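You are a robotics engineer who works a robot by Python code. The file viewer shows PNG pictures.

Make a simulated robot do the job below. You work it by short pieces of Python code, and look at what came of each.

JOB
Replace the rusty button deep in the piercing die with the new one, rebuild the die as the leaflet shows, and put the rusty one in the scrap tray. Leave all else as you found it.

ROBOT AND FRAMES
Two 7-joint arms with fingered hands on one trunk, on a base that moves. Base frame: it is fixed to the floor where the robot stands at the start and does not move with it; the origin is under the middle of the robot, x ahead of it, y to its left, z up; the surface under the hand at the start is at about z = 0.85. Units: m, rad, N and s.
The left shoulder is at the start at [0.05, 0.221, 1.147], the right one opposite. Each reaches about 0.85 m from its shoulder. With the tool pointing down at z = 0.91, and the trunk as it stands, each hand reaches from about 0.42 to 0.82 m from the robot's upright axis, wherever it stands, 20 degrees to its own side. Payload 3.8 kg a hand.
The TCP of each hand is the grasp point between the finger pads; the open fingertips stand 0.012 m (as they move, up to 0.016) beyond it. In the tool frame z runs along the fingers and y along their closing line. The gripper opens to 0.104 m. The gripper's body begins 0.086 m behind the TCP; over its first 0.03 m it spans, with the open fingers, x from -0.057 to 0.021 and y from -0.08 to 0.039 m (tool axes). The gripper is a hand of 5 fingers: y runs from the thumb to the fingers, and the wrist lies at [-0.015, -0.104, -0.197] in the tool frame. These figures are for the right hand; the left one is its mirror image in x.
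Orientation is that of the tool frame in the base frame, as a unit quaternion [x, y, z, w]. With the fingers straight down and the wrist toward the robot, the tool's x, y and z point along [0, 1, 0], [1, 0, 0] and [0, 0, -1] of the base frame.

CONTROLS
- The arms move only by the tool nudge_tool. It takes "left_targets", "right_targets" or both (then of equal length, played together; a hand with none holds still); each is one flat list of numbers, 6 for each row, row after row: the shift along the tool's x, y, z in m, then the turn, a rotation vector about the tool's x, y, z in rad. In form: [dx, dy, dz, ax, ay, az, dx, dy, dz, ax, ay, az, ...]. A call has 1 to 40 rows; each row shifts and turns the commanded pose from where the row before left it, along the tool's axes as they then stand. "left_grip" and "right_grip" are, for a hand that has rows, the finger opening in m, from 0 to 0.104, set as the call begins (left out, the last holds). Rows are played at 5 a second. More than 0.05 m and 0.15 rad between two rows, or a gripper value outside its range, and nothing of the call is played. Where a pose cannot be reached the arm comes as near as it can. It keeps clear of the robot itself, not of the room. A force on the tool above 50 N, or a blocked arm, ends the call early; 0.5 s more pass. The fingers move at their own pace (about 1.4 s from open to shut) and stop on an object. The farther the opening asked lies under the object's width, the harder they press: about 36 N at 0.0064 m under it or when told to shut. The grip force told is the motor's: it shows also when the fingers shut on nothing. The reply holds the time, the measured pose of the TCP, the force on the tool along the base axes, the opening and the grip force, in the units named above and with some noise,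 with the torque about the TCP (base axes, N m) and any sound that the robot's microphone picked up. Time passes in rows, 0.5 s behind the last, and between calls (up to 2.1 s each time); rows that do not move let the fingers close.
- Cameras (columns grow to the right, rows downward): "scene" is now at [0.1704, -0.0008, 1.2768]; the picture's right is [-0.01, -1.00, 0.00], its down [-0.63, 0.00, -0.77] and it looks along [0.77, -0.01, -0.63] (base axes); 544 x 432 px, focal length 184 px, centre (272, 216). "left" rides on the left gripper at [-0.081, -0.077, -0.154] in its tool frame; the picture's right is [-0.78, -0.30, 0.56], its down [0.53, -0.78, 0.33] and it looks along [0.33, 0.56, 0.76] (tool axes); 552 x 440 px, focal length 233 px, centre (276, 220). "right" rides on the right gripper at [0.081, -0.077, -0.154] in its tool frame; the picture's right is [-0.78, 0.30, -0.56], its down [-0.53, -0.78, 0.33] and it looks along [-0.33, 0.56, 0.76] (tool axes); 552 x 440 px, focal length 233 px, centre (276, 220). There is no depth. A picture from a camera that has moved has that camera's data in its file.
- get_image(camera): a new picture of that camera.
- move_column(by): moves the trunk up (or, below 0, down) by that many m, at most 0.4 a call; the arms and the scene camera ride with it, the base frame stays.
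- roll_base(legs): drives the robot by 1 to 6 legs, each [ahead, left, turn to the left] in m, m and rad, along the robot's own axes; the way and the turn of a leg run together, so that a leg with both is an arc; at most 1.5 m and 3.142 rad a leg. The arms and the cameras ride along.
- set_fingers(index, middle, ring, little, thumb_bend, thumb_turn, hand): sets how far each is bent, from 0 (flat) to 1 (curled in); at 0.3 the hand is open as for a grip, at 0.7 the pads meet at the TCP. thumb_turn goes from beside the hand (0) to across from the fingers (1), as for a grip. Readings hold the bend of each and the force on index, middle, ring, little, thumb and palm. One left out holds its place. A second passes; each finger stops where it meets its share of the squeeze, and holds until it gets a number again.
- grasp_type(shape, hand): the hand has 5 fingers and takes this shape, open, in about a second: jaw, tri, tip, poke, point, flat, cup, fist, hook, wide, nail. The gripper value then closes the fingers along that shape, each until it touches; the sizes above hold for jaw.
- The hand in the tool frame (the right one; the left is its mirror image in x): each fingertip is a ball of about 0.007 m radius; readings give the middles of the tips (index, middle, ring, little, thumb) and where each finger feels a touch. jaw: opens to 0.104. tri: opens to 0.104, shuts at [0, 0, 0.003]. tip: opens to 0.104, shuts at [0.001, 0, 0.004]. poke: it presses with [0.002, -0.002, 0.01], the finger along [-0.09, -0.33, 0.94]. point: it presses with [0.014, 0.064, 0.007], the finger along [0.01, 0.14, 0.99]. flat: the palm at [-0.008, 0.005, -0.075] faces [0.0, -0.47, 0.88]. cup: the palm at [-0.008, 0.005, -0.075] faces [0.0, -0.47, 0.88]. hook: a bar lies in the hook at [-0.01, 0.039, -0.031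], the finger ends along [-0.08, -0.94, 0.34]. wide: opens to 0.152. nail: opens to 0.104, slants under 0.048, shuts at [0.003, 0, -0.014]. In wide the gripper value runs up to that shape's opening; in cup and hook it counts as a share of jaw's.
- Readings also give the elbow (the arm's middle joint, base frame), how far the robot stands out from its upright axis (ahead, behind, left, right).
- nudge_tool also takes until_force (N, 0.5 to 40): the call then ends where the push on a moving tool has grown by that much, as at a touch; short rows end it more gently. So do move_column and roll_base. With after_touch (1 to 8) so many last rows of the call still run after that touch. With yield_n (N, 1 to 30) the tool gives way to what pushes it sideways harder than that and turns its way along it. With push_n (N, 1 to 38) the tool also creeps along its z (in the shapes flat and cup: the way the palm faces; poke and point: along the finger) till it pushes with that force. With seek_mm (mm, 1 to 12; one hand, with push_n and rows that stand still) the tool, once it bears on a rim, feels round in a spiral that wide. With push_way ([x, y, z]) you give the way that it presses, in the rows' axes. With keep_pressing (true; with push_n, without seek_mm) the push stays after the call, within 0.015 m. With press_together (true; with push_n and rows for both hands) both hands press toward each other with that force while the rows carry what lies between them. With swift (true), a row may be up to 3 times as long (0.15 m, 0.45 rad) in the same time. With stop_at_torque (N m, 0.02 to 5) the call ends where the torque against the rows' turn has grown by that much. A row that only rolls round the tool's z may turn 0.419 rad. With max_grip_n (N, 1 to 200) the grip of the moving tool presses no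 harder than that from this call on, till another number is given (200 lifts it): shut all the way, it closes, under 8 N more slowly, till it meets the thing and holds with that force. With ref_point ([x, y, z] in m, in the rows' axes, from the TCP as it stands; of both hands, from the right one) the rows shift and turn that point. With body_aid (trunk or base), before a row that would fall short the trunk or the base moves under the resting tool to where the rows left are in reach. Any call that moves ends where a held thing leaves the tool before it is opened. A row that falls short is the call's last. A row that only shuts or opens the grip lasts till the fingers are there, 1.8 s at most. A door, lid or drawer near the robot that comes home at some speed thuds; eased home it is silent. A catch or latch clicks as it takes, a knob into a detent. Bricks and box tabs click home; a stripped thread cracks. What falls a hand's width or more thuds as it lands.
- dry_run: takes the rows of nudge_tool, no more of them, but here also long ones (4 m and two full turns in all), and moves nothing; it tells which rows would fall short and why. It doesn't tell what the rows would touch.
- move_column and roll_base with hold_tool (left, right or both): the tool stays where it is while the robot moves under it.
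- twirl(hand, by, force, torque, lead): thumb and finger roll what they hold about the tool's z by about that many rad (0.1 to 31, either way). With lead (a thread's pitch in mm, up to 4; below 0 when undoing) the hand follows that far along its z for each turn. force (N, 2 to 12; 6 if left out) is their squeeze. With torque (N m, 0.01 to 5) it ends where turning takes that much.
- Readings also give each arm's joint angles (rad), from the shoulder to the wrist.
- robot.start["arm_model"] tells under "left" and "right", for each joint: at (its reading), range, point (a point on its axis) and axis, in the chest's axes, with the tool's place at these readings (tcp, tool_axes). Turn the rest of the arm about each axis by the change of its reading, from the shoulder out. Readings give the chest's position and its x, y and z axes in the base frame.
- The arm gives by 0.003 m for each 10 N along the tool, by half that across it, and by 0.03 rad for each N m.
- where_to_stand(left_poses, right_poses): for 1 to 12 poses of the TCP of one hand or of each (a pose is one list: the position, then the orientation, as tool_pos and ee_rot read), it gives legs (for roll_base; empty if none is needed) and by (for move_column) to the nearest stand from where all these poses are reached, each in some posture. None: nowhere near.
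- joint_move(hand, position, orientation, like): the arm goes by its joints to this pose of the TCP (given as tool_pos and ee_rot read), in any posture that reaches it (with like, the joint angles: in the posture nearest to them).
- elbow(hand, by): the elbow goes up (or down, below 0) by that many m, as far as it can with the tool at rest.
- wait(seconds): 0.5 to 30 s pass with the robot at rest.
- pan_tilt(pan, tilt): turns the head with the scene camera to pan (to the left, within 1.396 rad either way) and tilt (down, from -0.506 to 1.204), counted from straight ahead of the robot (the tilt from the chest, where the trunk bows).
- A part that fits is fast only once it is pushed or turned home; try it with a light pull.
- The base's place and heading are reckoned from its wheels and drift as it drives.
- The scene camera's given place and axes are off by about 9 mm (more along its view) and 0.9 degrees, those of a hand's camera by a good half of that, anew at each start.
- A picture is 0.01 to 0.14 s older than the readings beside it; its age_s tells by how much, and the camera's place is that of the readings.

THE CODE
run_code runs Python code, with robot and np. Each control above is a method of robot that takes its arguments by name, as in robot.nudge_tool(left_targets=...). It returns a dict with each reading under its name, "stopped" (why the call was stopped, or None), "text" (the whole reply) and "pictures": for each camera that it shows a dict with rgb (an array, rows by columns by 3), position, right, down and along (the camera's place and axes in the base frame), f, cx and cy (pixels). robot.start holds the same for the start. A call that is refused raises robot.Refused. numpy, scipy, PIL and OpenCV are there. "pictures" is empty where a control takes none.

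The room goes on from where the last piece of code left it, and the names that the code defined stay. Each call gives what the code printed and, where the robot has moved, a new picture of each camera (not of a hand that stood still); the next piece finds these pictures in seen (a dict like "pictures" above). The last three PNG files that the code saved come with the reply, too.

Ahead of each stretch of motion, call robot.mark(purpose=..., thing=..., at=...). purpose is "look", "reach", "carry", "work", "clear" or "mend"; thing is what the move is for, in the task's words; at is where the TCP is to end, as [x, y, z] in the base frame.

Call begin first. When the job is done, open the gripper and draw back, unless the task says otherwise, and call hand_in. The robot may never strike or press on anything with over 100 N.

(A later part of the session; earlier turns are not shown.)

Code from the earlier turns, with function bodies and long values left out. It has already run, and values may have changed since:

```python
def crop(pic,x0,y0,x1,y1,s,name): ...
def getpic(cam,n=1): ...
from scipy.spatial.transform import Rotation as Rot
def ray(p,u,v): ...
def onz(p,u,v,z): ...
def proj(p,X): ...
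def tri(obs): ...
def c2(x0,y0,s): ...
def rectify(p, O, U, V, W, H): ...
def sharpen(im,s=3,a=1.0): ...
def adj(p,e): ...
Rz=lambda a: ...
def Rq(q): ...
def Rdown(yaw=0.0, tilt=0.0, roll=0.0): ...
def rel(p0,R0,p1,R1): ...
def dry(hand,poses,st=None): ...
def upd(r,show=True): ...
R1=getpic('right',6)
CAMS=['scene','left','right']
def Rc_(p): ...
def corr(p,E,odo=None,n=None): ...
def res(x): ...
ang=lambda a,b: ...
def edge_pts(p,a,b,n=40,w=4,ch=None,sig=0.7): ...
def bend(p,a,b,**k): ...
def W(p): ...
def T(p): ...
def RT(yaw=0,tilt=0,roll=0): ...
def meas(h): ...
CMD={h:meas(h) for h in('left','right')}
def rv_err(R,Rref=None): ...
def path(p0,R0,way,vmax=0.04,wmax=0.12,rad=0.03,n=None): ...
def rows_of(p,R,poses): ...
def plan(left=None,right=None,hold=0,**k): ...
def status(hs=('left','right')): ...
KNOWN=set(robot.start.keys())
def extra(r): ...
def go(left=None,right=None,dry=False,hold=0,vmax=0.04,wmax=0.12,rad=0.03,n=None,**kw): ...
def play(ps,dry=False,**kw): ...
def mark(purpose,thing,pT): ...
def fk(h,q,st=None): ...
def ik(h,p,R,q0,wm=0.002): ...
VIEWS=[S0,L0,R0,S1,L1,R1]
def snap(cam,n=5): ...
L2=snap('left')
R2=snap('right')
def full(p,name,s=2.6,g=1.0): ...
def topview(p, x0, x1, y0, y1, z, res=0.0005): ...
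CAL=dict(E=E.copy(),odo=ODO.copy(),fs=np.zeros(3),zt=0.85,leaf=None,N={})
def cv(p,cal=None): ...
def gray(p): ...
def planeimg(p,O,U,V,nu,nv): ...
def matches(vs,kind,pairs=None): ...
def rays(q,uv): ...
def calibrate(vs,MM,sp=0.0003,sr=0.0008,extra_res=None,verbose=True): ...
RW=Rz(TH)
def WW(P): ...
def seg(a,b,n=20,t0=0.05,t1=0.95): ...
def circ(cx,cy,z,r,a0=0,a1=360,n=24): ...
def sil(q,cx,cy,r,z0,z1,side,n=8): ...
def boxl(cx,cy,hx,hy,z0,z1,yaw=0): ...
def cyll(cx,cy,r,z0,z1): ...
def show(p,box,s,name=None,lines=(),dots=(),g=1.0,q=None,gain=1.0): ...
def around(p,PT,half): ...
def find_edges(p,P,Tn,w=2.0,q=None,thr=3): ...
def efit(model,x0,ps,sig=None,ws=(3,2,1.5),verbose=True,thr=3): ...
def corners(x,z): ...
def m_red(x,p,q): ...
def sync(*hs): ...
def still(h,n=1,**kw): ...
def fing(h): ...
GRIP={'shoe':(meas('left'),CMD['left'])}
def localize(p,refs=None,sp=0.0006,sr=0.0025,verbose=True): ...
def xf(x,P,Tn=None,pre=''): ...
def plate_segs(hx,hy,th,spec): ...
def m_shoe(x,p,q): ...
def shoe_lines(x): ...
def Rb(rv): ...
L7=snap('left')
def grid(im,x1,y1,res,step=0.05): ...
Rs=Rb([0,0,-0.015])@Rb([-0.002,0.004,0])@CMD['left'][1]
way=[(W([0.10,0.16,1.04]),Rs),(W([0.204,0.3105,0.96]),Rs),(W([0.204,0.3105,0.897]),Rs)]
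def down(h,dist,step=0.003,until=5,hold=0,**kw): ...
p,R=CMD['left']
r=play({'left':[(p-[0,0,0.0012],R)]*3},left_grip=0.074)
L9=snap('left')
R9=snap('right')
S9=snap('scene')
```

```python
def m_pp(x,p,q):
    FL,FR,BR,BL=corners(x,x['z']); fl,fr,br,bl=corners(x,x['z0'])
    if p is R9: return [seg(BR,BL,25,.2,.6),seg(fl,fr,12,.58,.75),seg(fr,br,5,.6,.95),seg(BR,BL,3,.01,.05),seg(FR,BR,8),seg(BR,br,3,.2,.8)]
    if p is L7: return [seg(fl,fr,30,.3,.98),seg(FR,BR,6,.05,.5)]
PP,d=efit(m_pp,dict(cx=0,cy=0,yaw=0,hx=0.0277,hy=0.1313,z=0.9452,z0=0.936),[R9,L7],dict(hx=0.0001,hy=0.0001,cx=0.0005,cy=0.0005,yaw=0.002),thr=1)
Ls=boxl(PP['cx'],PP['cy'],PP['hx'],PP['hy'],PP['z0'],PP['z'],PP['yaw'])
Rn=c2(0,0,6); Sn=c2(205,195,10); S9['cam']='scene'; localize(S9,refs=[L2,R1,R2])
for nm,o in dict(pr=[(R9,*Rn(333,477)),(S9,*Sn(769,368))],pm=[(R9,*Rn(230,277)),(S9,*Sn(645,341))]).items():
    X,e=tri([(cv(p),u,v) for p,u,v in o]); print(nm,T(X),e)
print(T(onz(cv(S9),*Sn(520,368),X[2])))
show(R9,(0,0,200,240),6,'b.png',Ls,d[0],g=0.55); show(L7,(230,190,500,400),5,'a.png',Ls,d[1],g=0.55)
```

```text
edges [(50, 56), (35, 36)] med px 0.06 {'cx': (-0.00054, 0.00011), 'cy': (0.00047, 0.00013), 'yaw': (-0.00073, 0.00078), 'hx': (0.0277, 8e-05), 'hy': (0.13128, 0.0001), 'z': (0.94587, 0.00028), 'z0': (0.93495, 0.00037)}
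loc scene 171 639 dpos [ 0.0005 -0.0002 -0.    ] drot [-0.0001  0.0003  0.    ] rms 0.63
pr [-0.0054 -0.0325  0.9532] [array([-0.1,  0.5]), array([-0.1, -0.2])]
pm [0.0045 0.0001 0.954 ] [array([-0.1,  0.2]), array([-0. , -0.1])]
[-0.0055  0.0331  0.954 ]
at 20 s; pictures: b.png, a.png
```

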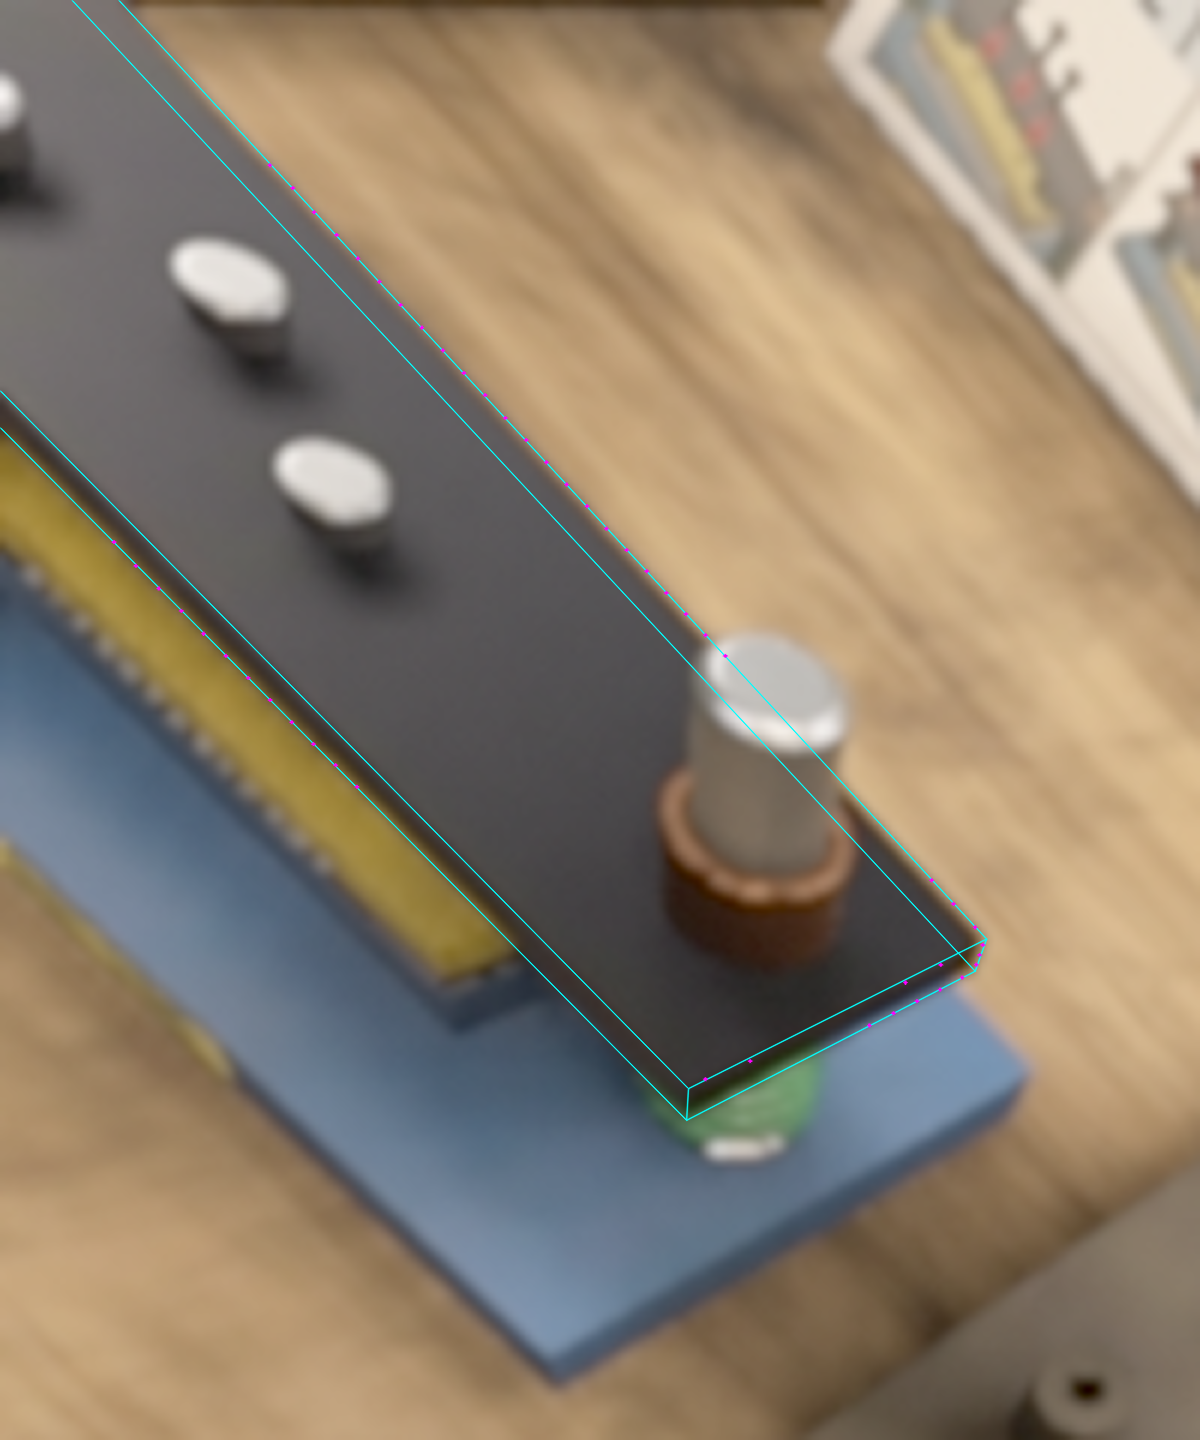

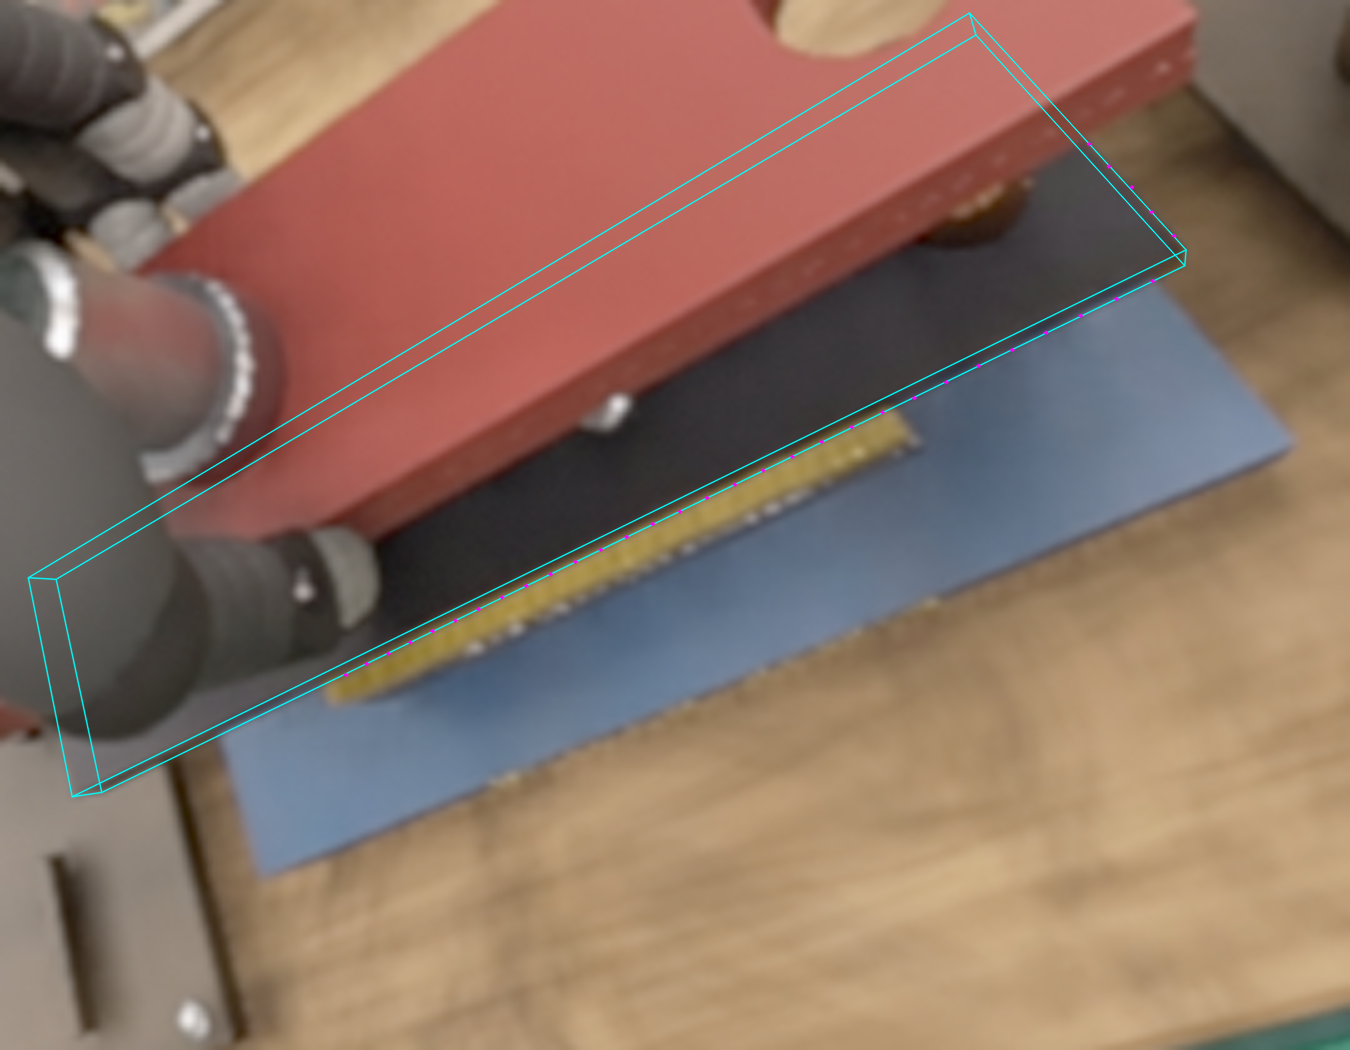

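```python
SHOE_AT=meas('left')
mark('reach','punch plate',[0,0,0.9433])
way=[(W([0.204,0.31,0.975]),RT()),(W([0.08,0.15,1.035]),RT()),(W([0,0,1.03]),RT()),(W([-0.0003,0,0.9433]),RT())]
r=go(left=way,vmax=0.038,rad=0.035,hold=1); fing('left')
L10=snap('left'); localize(L10)
def m_pp2(x,p,q):
    L=plate_segs(0.0277,0.1313,0.010,[('fl','fr',25,.58,.98),('fl','fr',10,.04,.27),('FR','BR',12,.05,.95),('BR','BL',15,.22,.42),('FL','BL',4,.03,.2),('FL','FR',15,.6,.98)] if p['cam']=='left' else [('BR','BL',20,.2,.4),('fl','fr',12,.6,.98),('fr','br',8,.05,.95),('BR','BL',3,.01,.05)])
    return [xf(x,*l) for l in L]
def pp_lines(x): return [xf(x,l) for l in boxl(0,0,0.0277,0.1313,-0.01,0)+cyll(0,-0.109,0.012,0,0)+cyll(0,0.109,0.012,0,0)+cyll(-0.005,-0.033,0.006,0.0085,0.0085)+cyll(0.005,0,0.006,0.0085,0.0085)+cyll(-0.005,0.033,0.006,0.0085,0.0085)]
x10,d=efit(m_pp2,dict(x=0,y=0,z=.9455,rx=0,ry=0,rz=0),[L10],dict(rx=.002,ry=.002,rz=.01),thr=1)
show(L10,(160,120,500,400),4,'a.png',pp_lines(x10),d[0],g=0.55)
```

```text
t 24.3 stopped: None {"left joints allow a turn about the tool's z of": [3.84, -2.094]}
left T [ 0.0012 -0.0007  0.9423] rot [ 0.0028 -0.0005  0.0002] | meas-cmd [ 0.0015 -0.0007 -0.001 ] [ 0.0028 -0.0005  0.0002]
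   F [-0.241   0.2047  0.2   ] M [-0.026  -0.0111 -0.01  ] w 0.0749 gf 0.1 jaw ff [0.1, 0.1, 0.0, 0.1, 0.0, 0.0] q [1.33, 0.447, -1.213, 1.927, 0.665, -1.688, 1.248] elb [-0.1957  0.3209  1.057 ]
tips [[-0.0061, 0.0436, 0.0037], [0.0108, 0.0434, 0.0037], [0.0283, 0.0454, 0.0005], [0.0427, 0.047, -0.0141], [-0.0008, -0.0456, 0.0026]] touch None bend [0.41, 0.41, 0.41, 0.42, 0.41, 0.99]
loc left 211 493 dpos [ 0.0011  0.0006 -0.0002] drot [-0.0001 -0.0015  0.0005] rms 0.59
edges [(76, 81)] med px 0.13 {'x': (-0.00095, 8e-05), 'y': (0.00059, 0.0001), 'z': (0.94611, 0.00016), 'rx': (-0.00194, 0.00155), 'ry': (0.0006, 0.00182), 'rz': (-0.0001, 0.00076)}
at 24 s; pictures: scene, left, a.png
```

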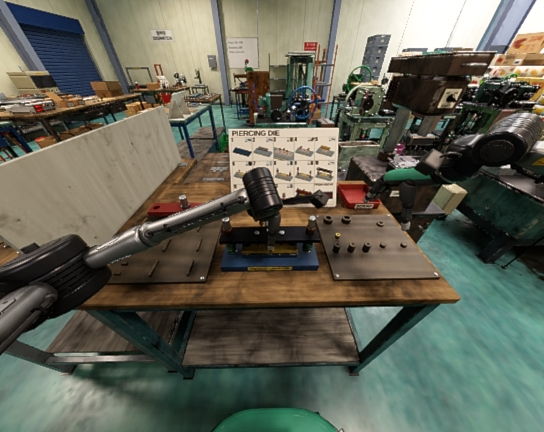

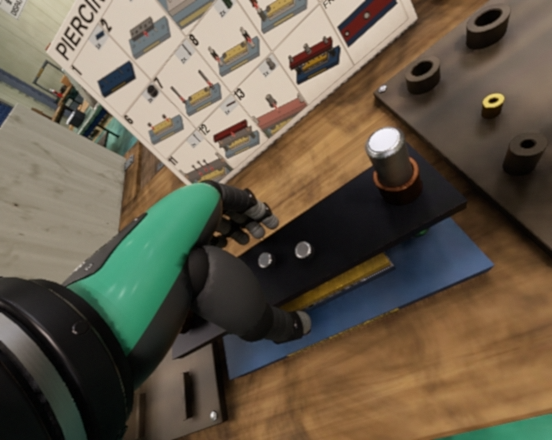

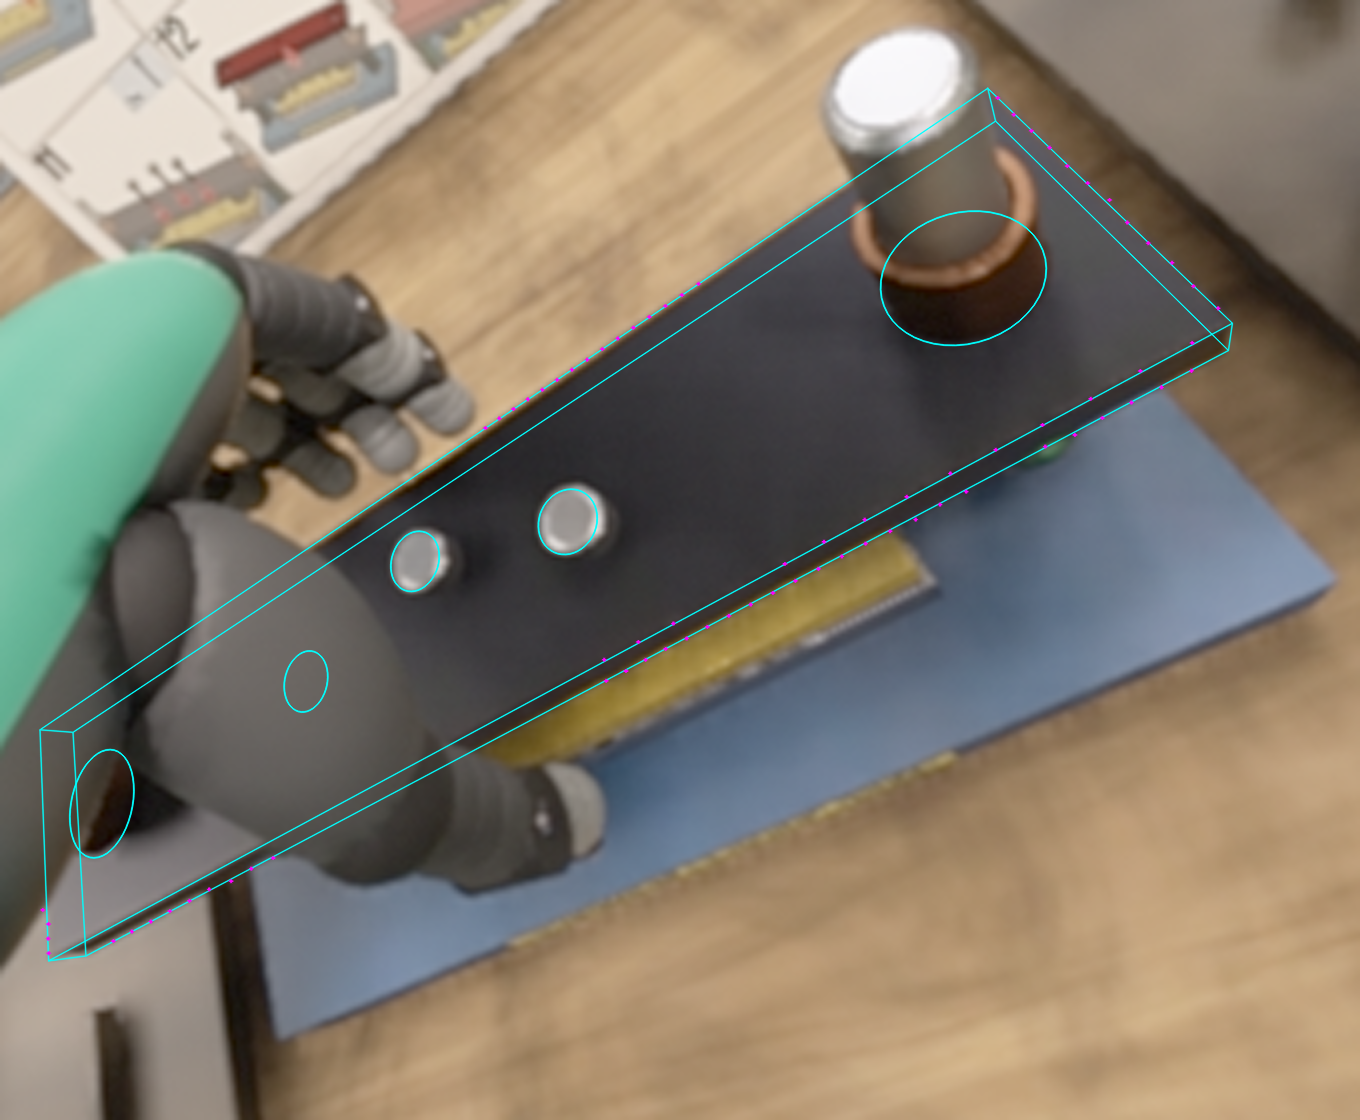

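```python
def shift(h,dT,rv=(0,0,0)):
    p,R=CMD[h]; return (p+RW@np.array(dT,float),Rb(rv)@R)
tgt=shift('left',[-0.002,0.0003,0.0007],[-0.002,0,0])
r=play({'left':[tgt]*6},left_grip=0.0); fing('left')
L11=snap('left'); localize(L11)
x11,d=efit(m_pp2,dict(x=0,y=0,z=.9455,rx=0,ry=0,rz=0),[L11],dict(rx=.02,ry=.02,rz=.01),thr=1)
show(L11,(160,120,500,400),4,'a.png',pp_lines(x11),d[0],g=0.55)
```

```text
t 26.5 stopped: None {'left_mean force': [0.21, -0.12, 0.05], 'left_touch': [[-0.0068, 0.0321, 0.0048], [0.0115, 0.032, 0.0038], [0.0276, 0.0316, 0.0], None, [0.0, -0.0243, 0.0032]], 'right_mean force': [-0.15, -0.04, -0.03], "left joints allow a turn about the tool's z of": [3.84, -2.094]}
left T [-0.003  -0.0012  0.9449] rot [-0.0044 -0.0006 -0.0026] | meas-cmd [-0.0007 -0.0015  0.0009] [-0.0024 -0.0006 -0.0026]
   F [-1.67    0.6717 -0.6   ] M [ 0.039   0.0166 -0.11  ] w 0.0445 gf 36.3 jaw ff [17.1, 10.4, 4.9, 0.0, 34.1, 0.0] q [1.349, 0.459, -1.223, 1.943, 0.688, -1.681, 1.262] elb [-0.1922  0.3215  1.0576]
tips [[-0.0055, 0.0362, 0.0041], [0.0111, 0.0361, 0.0041], [0.0273, 0.0362, 0.0003], [0.0438, 0.0315, -0.0124], [-0.0005, -0.0273, 0.0033]] touch [[-0.0068, 0.0321, 0.0048], [0.0115, 0.032, 0.0038], [0.0276, 0.0316, 0.0], None, [0.0, -0.0243, 0.0032]] bend [0.48, 0.48, 0.48, 0.53, 0.57, 1.0]
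loc left 219 502 dpos [ 0.0004 -0.0001 -0.0011] drot [-0.0009  0.0006 -0.001 ] rms 0.59
edges [(76, 81)] med px 0.06 {'x': (-0.00141, 0.00011), 'y': (0.00115, 0.00021), 'z': (0.94774, 0.00024), 'rx': (-0.00675, 0.00389), 'ry': (0.02837, 0.00539), 'rz': (-0.00181, 0.00154)}
at 27 s; pictures: scene, left, a.png
```

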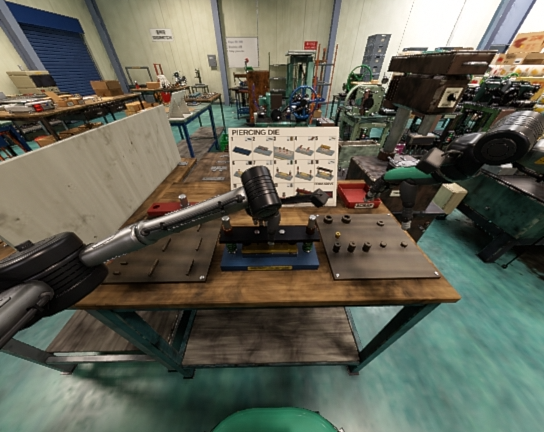

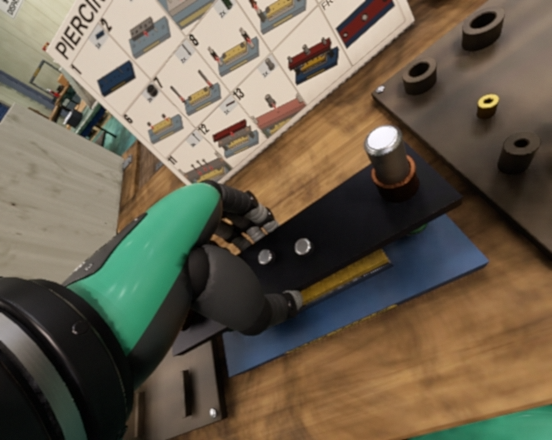

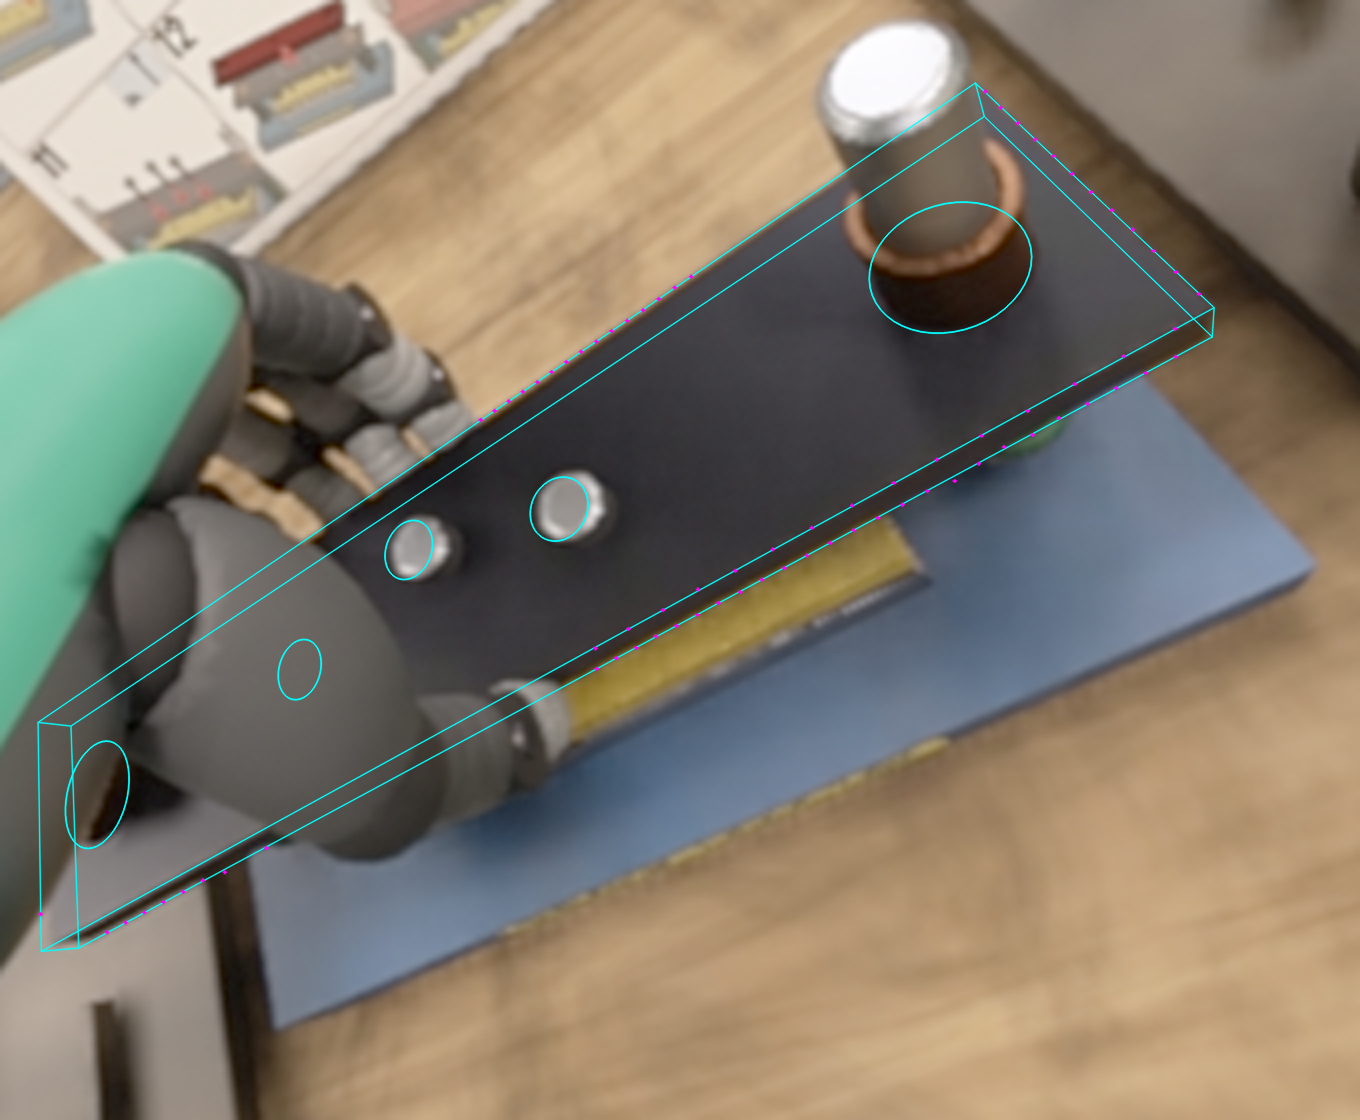

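```python
def camtool(h):
    ts=[];Rs=[]
    for v in VIEWS:
        if v['cam']==h and 'st' in v:
            p=np.array(v['st'][h+'_tool_pos']);R=Rq(v['st'][h+'_ee_rot']); ts.append(R.T@(v['position']-p)); Rs.append(R.T@Rc_(v))
    Rm=Rot.from_matrix(np.array(Rs)).mean()
    print(h,np.mean(ts,0),np.std(ts,0),(Rot.from_matrix(np.array(Rs))*Rm.inv()).as_rotvec().std(0))
    return np.mean(ts,0),Rm.as_matrix()
CT={h:camtool(h) for h in('left','right')}
def tcp_of(v):
    h=v['cam']; n=CAL['N'].get(id(v),np.zeros(6)); e=CAL['E'][CAMS.index(h)]; q=cv(v)
    Rn=Rc_(q)@Rot.from_rotvec(e[3:]).as_matrix().T; o=q['position']-Rn@e[:3]
    R=Rn@CT[h][1].T; return o-R@CT[h][0],R
for nm in('L3','L4','L5','L6','L7','L10','L11','R2','R6','R7','R9'):
    v=globals()[nm]; p,R=tcp_of(v); h=v['cam']; print(nm,T(p),rv_err(R),'| read',T(v['st'][h+'_tool_pos']),rv_err(Rq(v['st'][h+'_ee_rot'])),v['st']['chest position'],v['st']['robot x, y, heading'])
```

```text
left [-0.0805 -0.0769 -0.1543] [0.0008 0.0008 0.0005] [0.0013 0.0017 0.0013]
right [ 0.0822 -0.0767 -0.1547] [0.0014 0.0004 0.0002] [0.0009 0.0006 0.0009]
L3 [ 0.0006 -0.0004  0.9579] [-0.0017 -0.0003  0.0011] | read [-0.0007 -0.0011  0.9589] [-0.0033 -0.0022  0.0018] [0.1206, -0.1447, 1.1518] [0.1108, -0.1494, 0.385]
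L4 [ 0.0014 -0.0002  0.958 ] [-0.0017 -0.001  -0.0012] | read [ 0.0002 -0.0015  0.9584] [-0.0011  0.0017  0.0018] [0.1208, -0.1447, 1.1519] [0.1108, -0.1494, 0.385]
L5 [ 0.0012 -0.0003  0.958 ] [-0.0008 -0.0008 -0.0042] | read [-0.0002 -0.0016  0.9584] [-0.0011  0.0017 -0.0026] [0.1207, -0.1447, 1.1519] [0.1108, -0.1494, 0.385]
L6 [0.0018 0.0002 0.9712] [-0.0098 -0.0005 -0.0024] | read [0.0008 0.0002 0.9725] [-0.0072 -0.     -0.0026] [0.121, -0.1436, 1.1518] [0.1108, -0.1494, 0.385]
L7 [ 0.0014 -0.0004  1.0344] [0.0389 0.001  0.0007] | read [0.0007 0.0005 1.0354] [0.0405 0.0008 0.0018] [0.1223, -0.145, 1.1522] [0.1108, -0.1494, 0.385]
L10 [ 0.0009 -0.0016  0.9426] [ 0.0028 -0.0022 -0.0005] | read [ 0.0012 -0.0007  0.9423] [ 0.0028 -0.0005  0.0002] [0.1209, -0.1452, 1.1535] [0.1108, -0.1494, 0.385]
L11 [-0.0021 -0.0016  0.9438] [-0.0051 -0.0001 -0.0044] | read [-0.003  -0.0012  0.9449] [-0.0044 -0.0006 -0.0026] [0.1194, -0.1446, 1.1522] [0.1107, -0.1495, 0.385]
R2 [-0.0073 -0.2806  1.0209] [-0.0008 -0.0002  0.3068] | read [-0.0071 -0.2826  1.0207] [0.     0.     0.3085] [0.1204, -0.1455, 1.1526] [0.1107, -0.1495, 0.385]
R6 [-0.006  -0.2802  1.0205] [-0.0006  0.0012  0.306 ] | read [-0.0056 -0.28    1.0201] [-0.0011  0.0017  0.3058] [0.121, -0.1436, 1.1518] [0.1108, -0.1494, 0.385]
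R7 [-0.0062 -0.2801  1.0205] [-0.0007  0.0009  0.306 ] | read [-0.0057 -0.28    1.0201] [-0.0011  0.0017  0.3058] [0.1223, -0.145, 1.1522] [0.1108, -0.1494, 0.385]
R9 [-0.007  -0.2804  1.0208] [-0.0009  0.0005  0.3059] | read [-0.0064 -0.2806  1.0201] [0.     0.     0.3058] [0.1204, -0.1444, 1.1524] [0.1108, -0.1494, 0.385]
at 27 s; pictures: none, as the robot has not moved
```

```python
for h,sx in(('left',-1),('right',1)): CT[h]=(np.array([sx*0.0809,-0.0769,-0.1544]),CT[h][1])
GRIP['pp']=(meas('left'),CMD['left'])
mark('carry','punch plate with its punches',[0.12,0.3105,0.876])
p,R=shift('left',[0,0,0],[0.003,0,0])
poses=[(p+[0,0,z],R) for z in(0.003,0.007,0.012,0.018,0.025,0.033,0.042,0.052,0.062,0.072,0.08,0.08,0.08)]
r=play({'left':poses},until_force=16); fing('left')
L12=snap('left'); R12=snap('right'); S12=snap('scene'); localize(L12); localize(R12)
zz=T(meas('left')[0])[2]+0.0005
x12,d=efit(m_pp2,dict(x=0,y=0,z=zz,rx=0,ry=0,rz=0.008),[L12,R12],dict(rx=.05,ry=.05,rz=.05),ws=(5,3,2,1.5),thr=1)
show(L12,(160,120,500,400),4,'a.png',pp_lines(x12),d[0],g=0.55); show(R12,(0,0,200,240),6,'b.png',pp_lines(x12),d[1],g=0.55); show(S12,(205,180,335,280),10,'c.png',g=0.6)
```

```text
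t 28.4 stopped: stopped in row 6 (left hand): the force on the tool changed by as much as was asked; the commanded pose now lies on the row's line, as far along as the tool got {'left_touch': [[-0.0056, 0.0318, 0.0045], [0.0104, 0.0318, 0.0043], [0.0276, 0.0314, -0.0003], None, [-0.0017, -0.0237, 0.0037]], "left joints allow a turn about the tool's z of": [3.84, -2.094], 'stopped in row 6 (left hand)': "the force on the tool changed by as much as was asked; the commanded pose now lies on the row's line, as far along as the tool got"}
left T [-0.002  -0.0003  0.9593] rot [-0.0073  0.0072 -0.0081] | meas-cmd [0. 0. 0.] [0. 0. 0.]
   F [  1.5903  -3.5498 -14.5   ] M [-0.115   0.0894 -0.22  ] w 0.0435 gf 36.4 jaw ff [17.9, 10.2, 4.7, 0.1, 32.0, 0.0] q [1.363, 0.457, -1.19, 1.946, 0.717, -1.709, 1.243] elb [-0.187   0.3215  1.0652]
tips [[-0.0055, 0.0362, 0.0041], [0.0111, 0.0361, 0.0041], [0.0276, 0.0357, 0.0003], [0.0438, 0.0315, -0.0124], [-0.0014, -0.0285, 0.003]] touch [[-0.0056, 0.0318, 0.0045], [0.0104, 0.0318, 0.0043], [0.0276, 0.0314, -0.0003], None, [-0.0017, -0.0237, 0.0037]] bend [0.48, 0.48, 0.48, 0.53, 0.55, 1.0]
loc left 211 520 dpos [0.0011 0.0006 0.0009] drot [ 0.0005 -0.0003 -0.0005] rms 0.59
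loc right 337 526 dpos [-0.0006  0.0014  0.0009] drot [-0.0005 -0.      0.0015] rms 0.48
edges [(74, 81), (41, 43)] med px 0.09 {'x': (-0.00074, 6e-05), 'y': (0.00104, 6e-05), 'z': (0.95949, 0.0001), 'rx': (-0.01694, 0.00126), 'ry': (-0.01192, 0.00386), 'rz': (0.00445, 0.00074)}
at 28 s; pictures: scene, left, a.png, b.png, c.png
```

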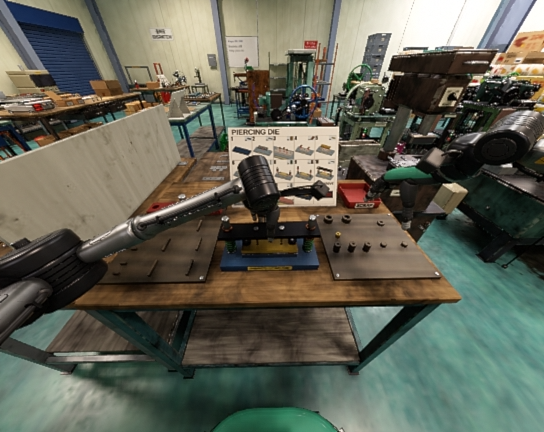

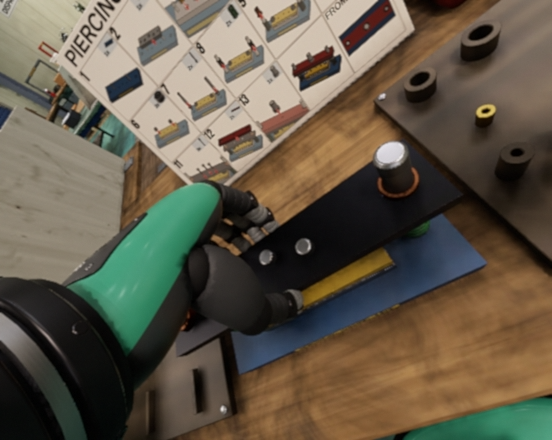

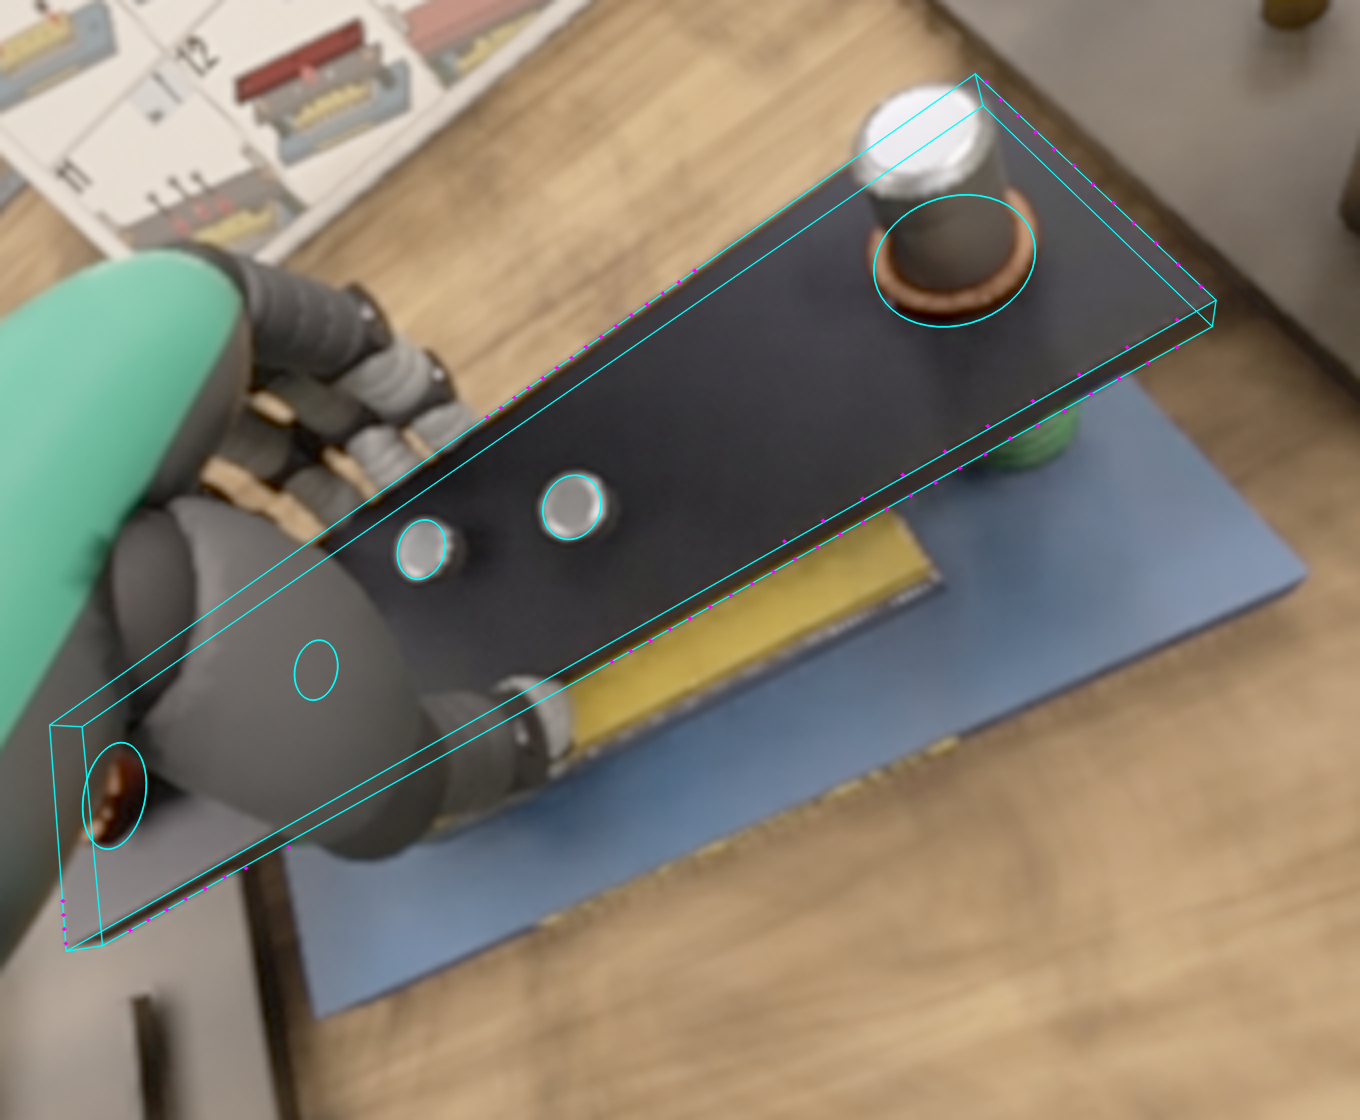

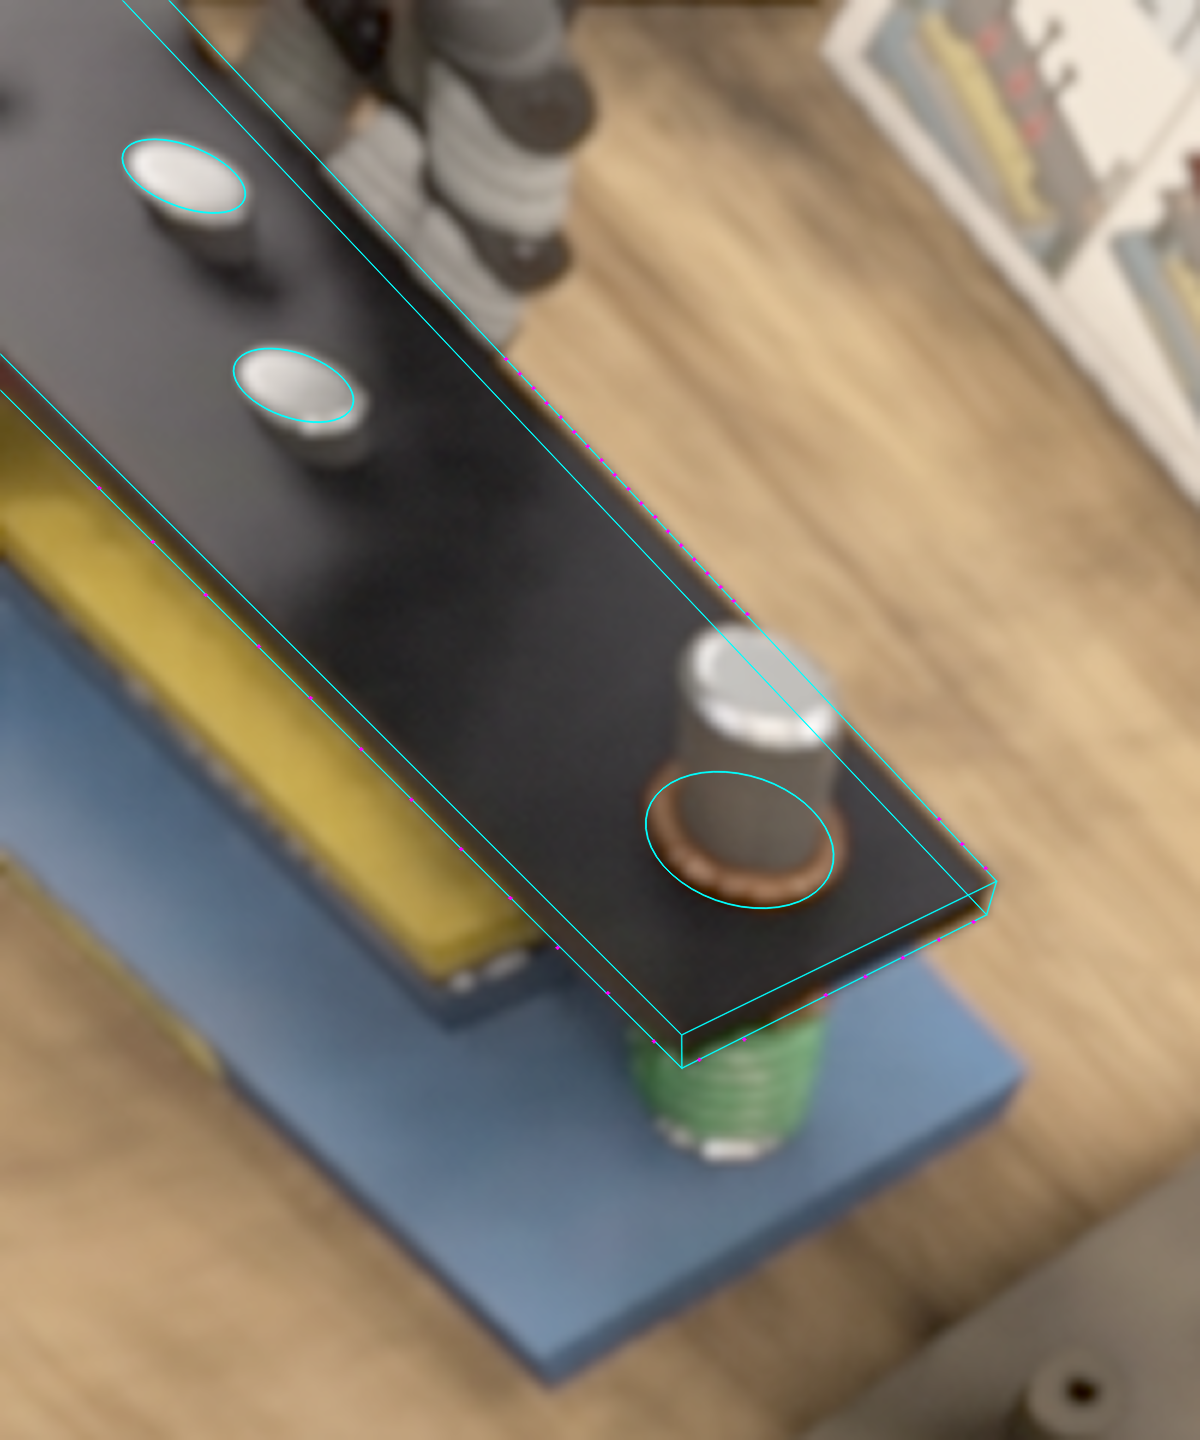

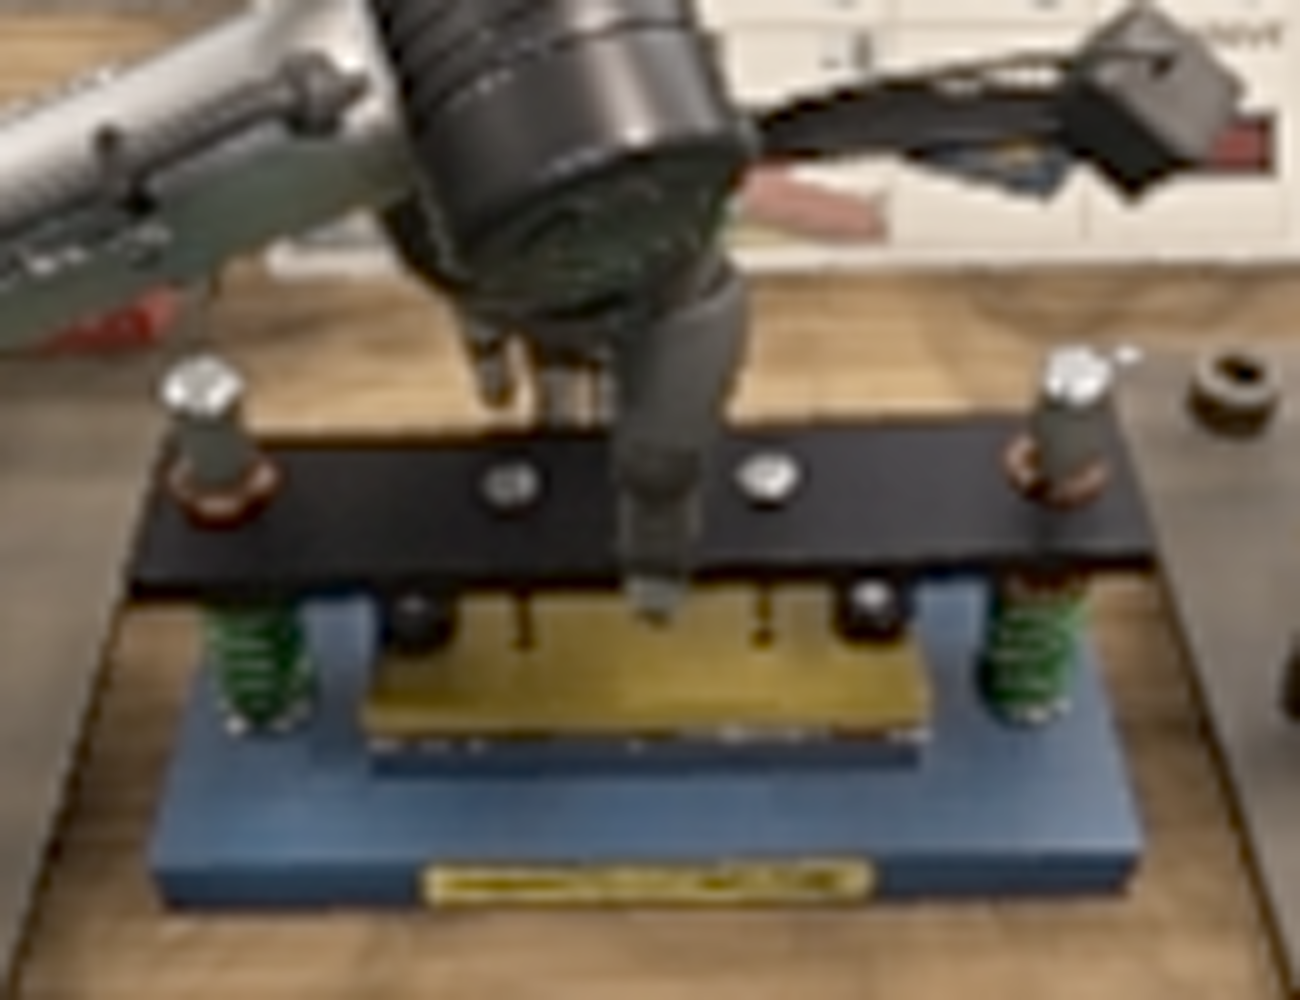

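```python
def on_line(p0,R0,poses,pm):
    best=None; a,Ra=p0,R0
    for b,Rb_ in poses:
        d=b-a; t=0 if d@d<1e-12 else np.clip((pm-a)@d/(d@d),0,1); q=a+t*d; e=np.linalg.norm(q-pm)
        if best is None or e<best[0]-1e-9: best=(e,q,Ra@Rot.from_rotvec(t*Rot.from_matrix(Ra.T@Rb_).as_rotvec()).as_matrix())
        a,Ra=b,Rb_
    return best[1],best[2]
def play(ps,dry=False,**kw):
    args={h+'_targets':rows_of(*CMD[h],ps[h]) for h in ps}
    if dry:
        r=robot.dry_run(**args); print(len(next(iter(ps.values()))),'rows:',r['text'].split('\n')[0]); return r
    r=upd(robot.nudge_tool(**args,**kw),show=False)
    for h in ps:
        if r['stopped'] and 'line' in r['stopped']: CMD[h]=on_line(*CMD[h],ps[h],meas(h)[0])
        elif r['stopped'] or 'push_n' in kw or 'yield_n' in kw: CMD[h]=(meas(h)[0],ps[h][-1][1])
        else: CMD[h]=ps[h][-1]
    extra(r); status(list(ps)); return r
def extra(r):
    print('t',r.get('time_s'),'stopped:',r['stopped'],{k:(RW.T@np.array(v)).round(2).tolist() if 'mean force' in k else v for k,v in r.items() if k not in KNOWN and 'joints allow' not in k and 'stopped in' not in k and not k.endswith('_touch')})
CMD['left']=on_line(p,R,poses,meas('left')[0])
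p,R=shift('left',[0.0003,-0.0008,0],[0.010,0,-0.003])
poses=[(p+[0,0,z],R) for z in(0.001,0.005,0.01,0.016,0.023,0.032,0.042,0.052,0.062,0.068,0.068,0.068)]
r=play({'left':poses},until_force=8); fing('left')
L13=snap('left'); R13=snap('right'); S13=snap('scene'); localize(L13); localize(R13)
zz=T(meas('left')[0])[2]+0.0005
x13,d=efit(m_pp2,dict(x=0,y=0,z=zz,rx=0,ry=0,rz=0.008),[L13,R13],dict(rx=.05,ry=.05,rz=.05),ws=(5,3,2,1.5),thr=1)
show(L13,(160,120,500,400),4,'a.png',pp_lines(x13),d[0],g=0.55); show(R13,(0,0,200,240),6,'b.png',pp_lines(x13),d[1],g=0.55); show(S13,(205,180,335,280),10,'c.png',g=0.6)
```

```text
t 32.4 stopped: None {'left_mean force': [0.11, 0.24, -12.96], 'right_mean force': [0.09, -0.1, 0.12]}
left T [-0.0012  0.0002  1.0278] rot [ 0.0044  0.0006 -0.0054] | meas-cmd [0.0008 0.0007 0.0005] [-0.0066  0.0006 -0.0024]
   F [  0.2037  -0.2975 -13.3   ] M [-0.0165  0.0929  0.01  ] w 0.0431 gf 36.4 jaw ff [18.2, 9.8, 4.8, 0.0, 32.8, 0.1] q [1.47, 0.401, -1.096, 1.913, 0.805, -1.833, 1.197] elb [-0.1768  0.307   1.0955]
tips [[-0.0057, 0.0365, 0.0035], [0.0119, 0.036, 0.0044], [0.0272, 0.0354, 0.0003], [0.0438, 0.0315, -0.0124], [-0.0002, -0.029, 0.003]] touch [[-0.0052, 0.0323, 0.0041], [0.011, 0.0313, 0.0041], [0.0272, 0.0307, -0.0008], None, [-0.0004, -0.024, 0.0028]] bend [0.48, 0.48, 0.49, 0.53, 0.55, 1.0]
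loc left 139 653 dpos [ 0.      0.0006 -0.0012] drot [ 0.0006 -0.0011 -0.001 ] rms 0.55
loc right 137 529 dpos [-0.0007  0.0014  0.0008] drot [-0.0004 -0.0001  0.0015] rms 0.54
edges [(71, 81), (29, 43)] med px 0.1 {'x': (-0.00029, 6e-05), 'y': (0.00166, 5e-05), 'z': (1.02764, 9e-05), 'rx': (-0.01394, 0.00096), 'ry': (-0.0265, 0.00309), 'rz': (0.01896, 0.00066)}
at 32 s; pictures: scene, left, a.png, b.png, c.png
```

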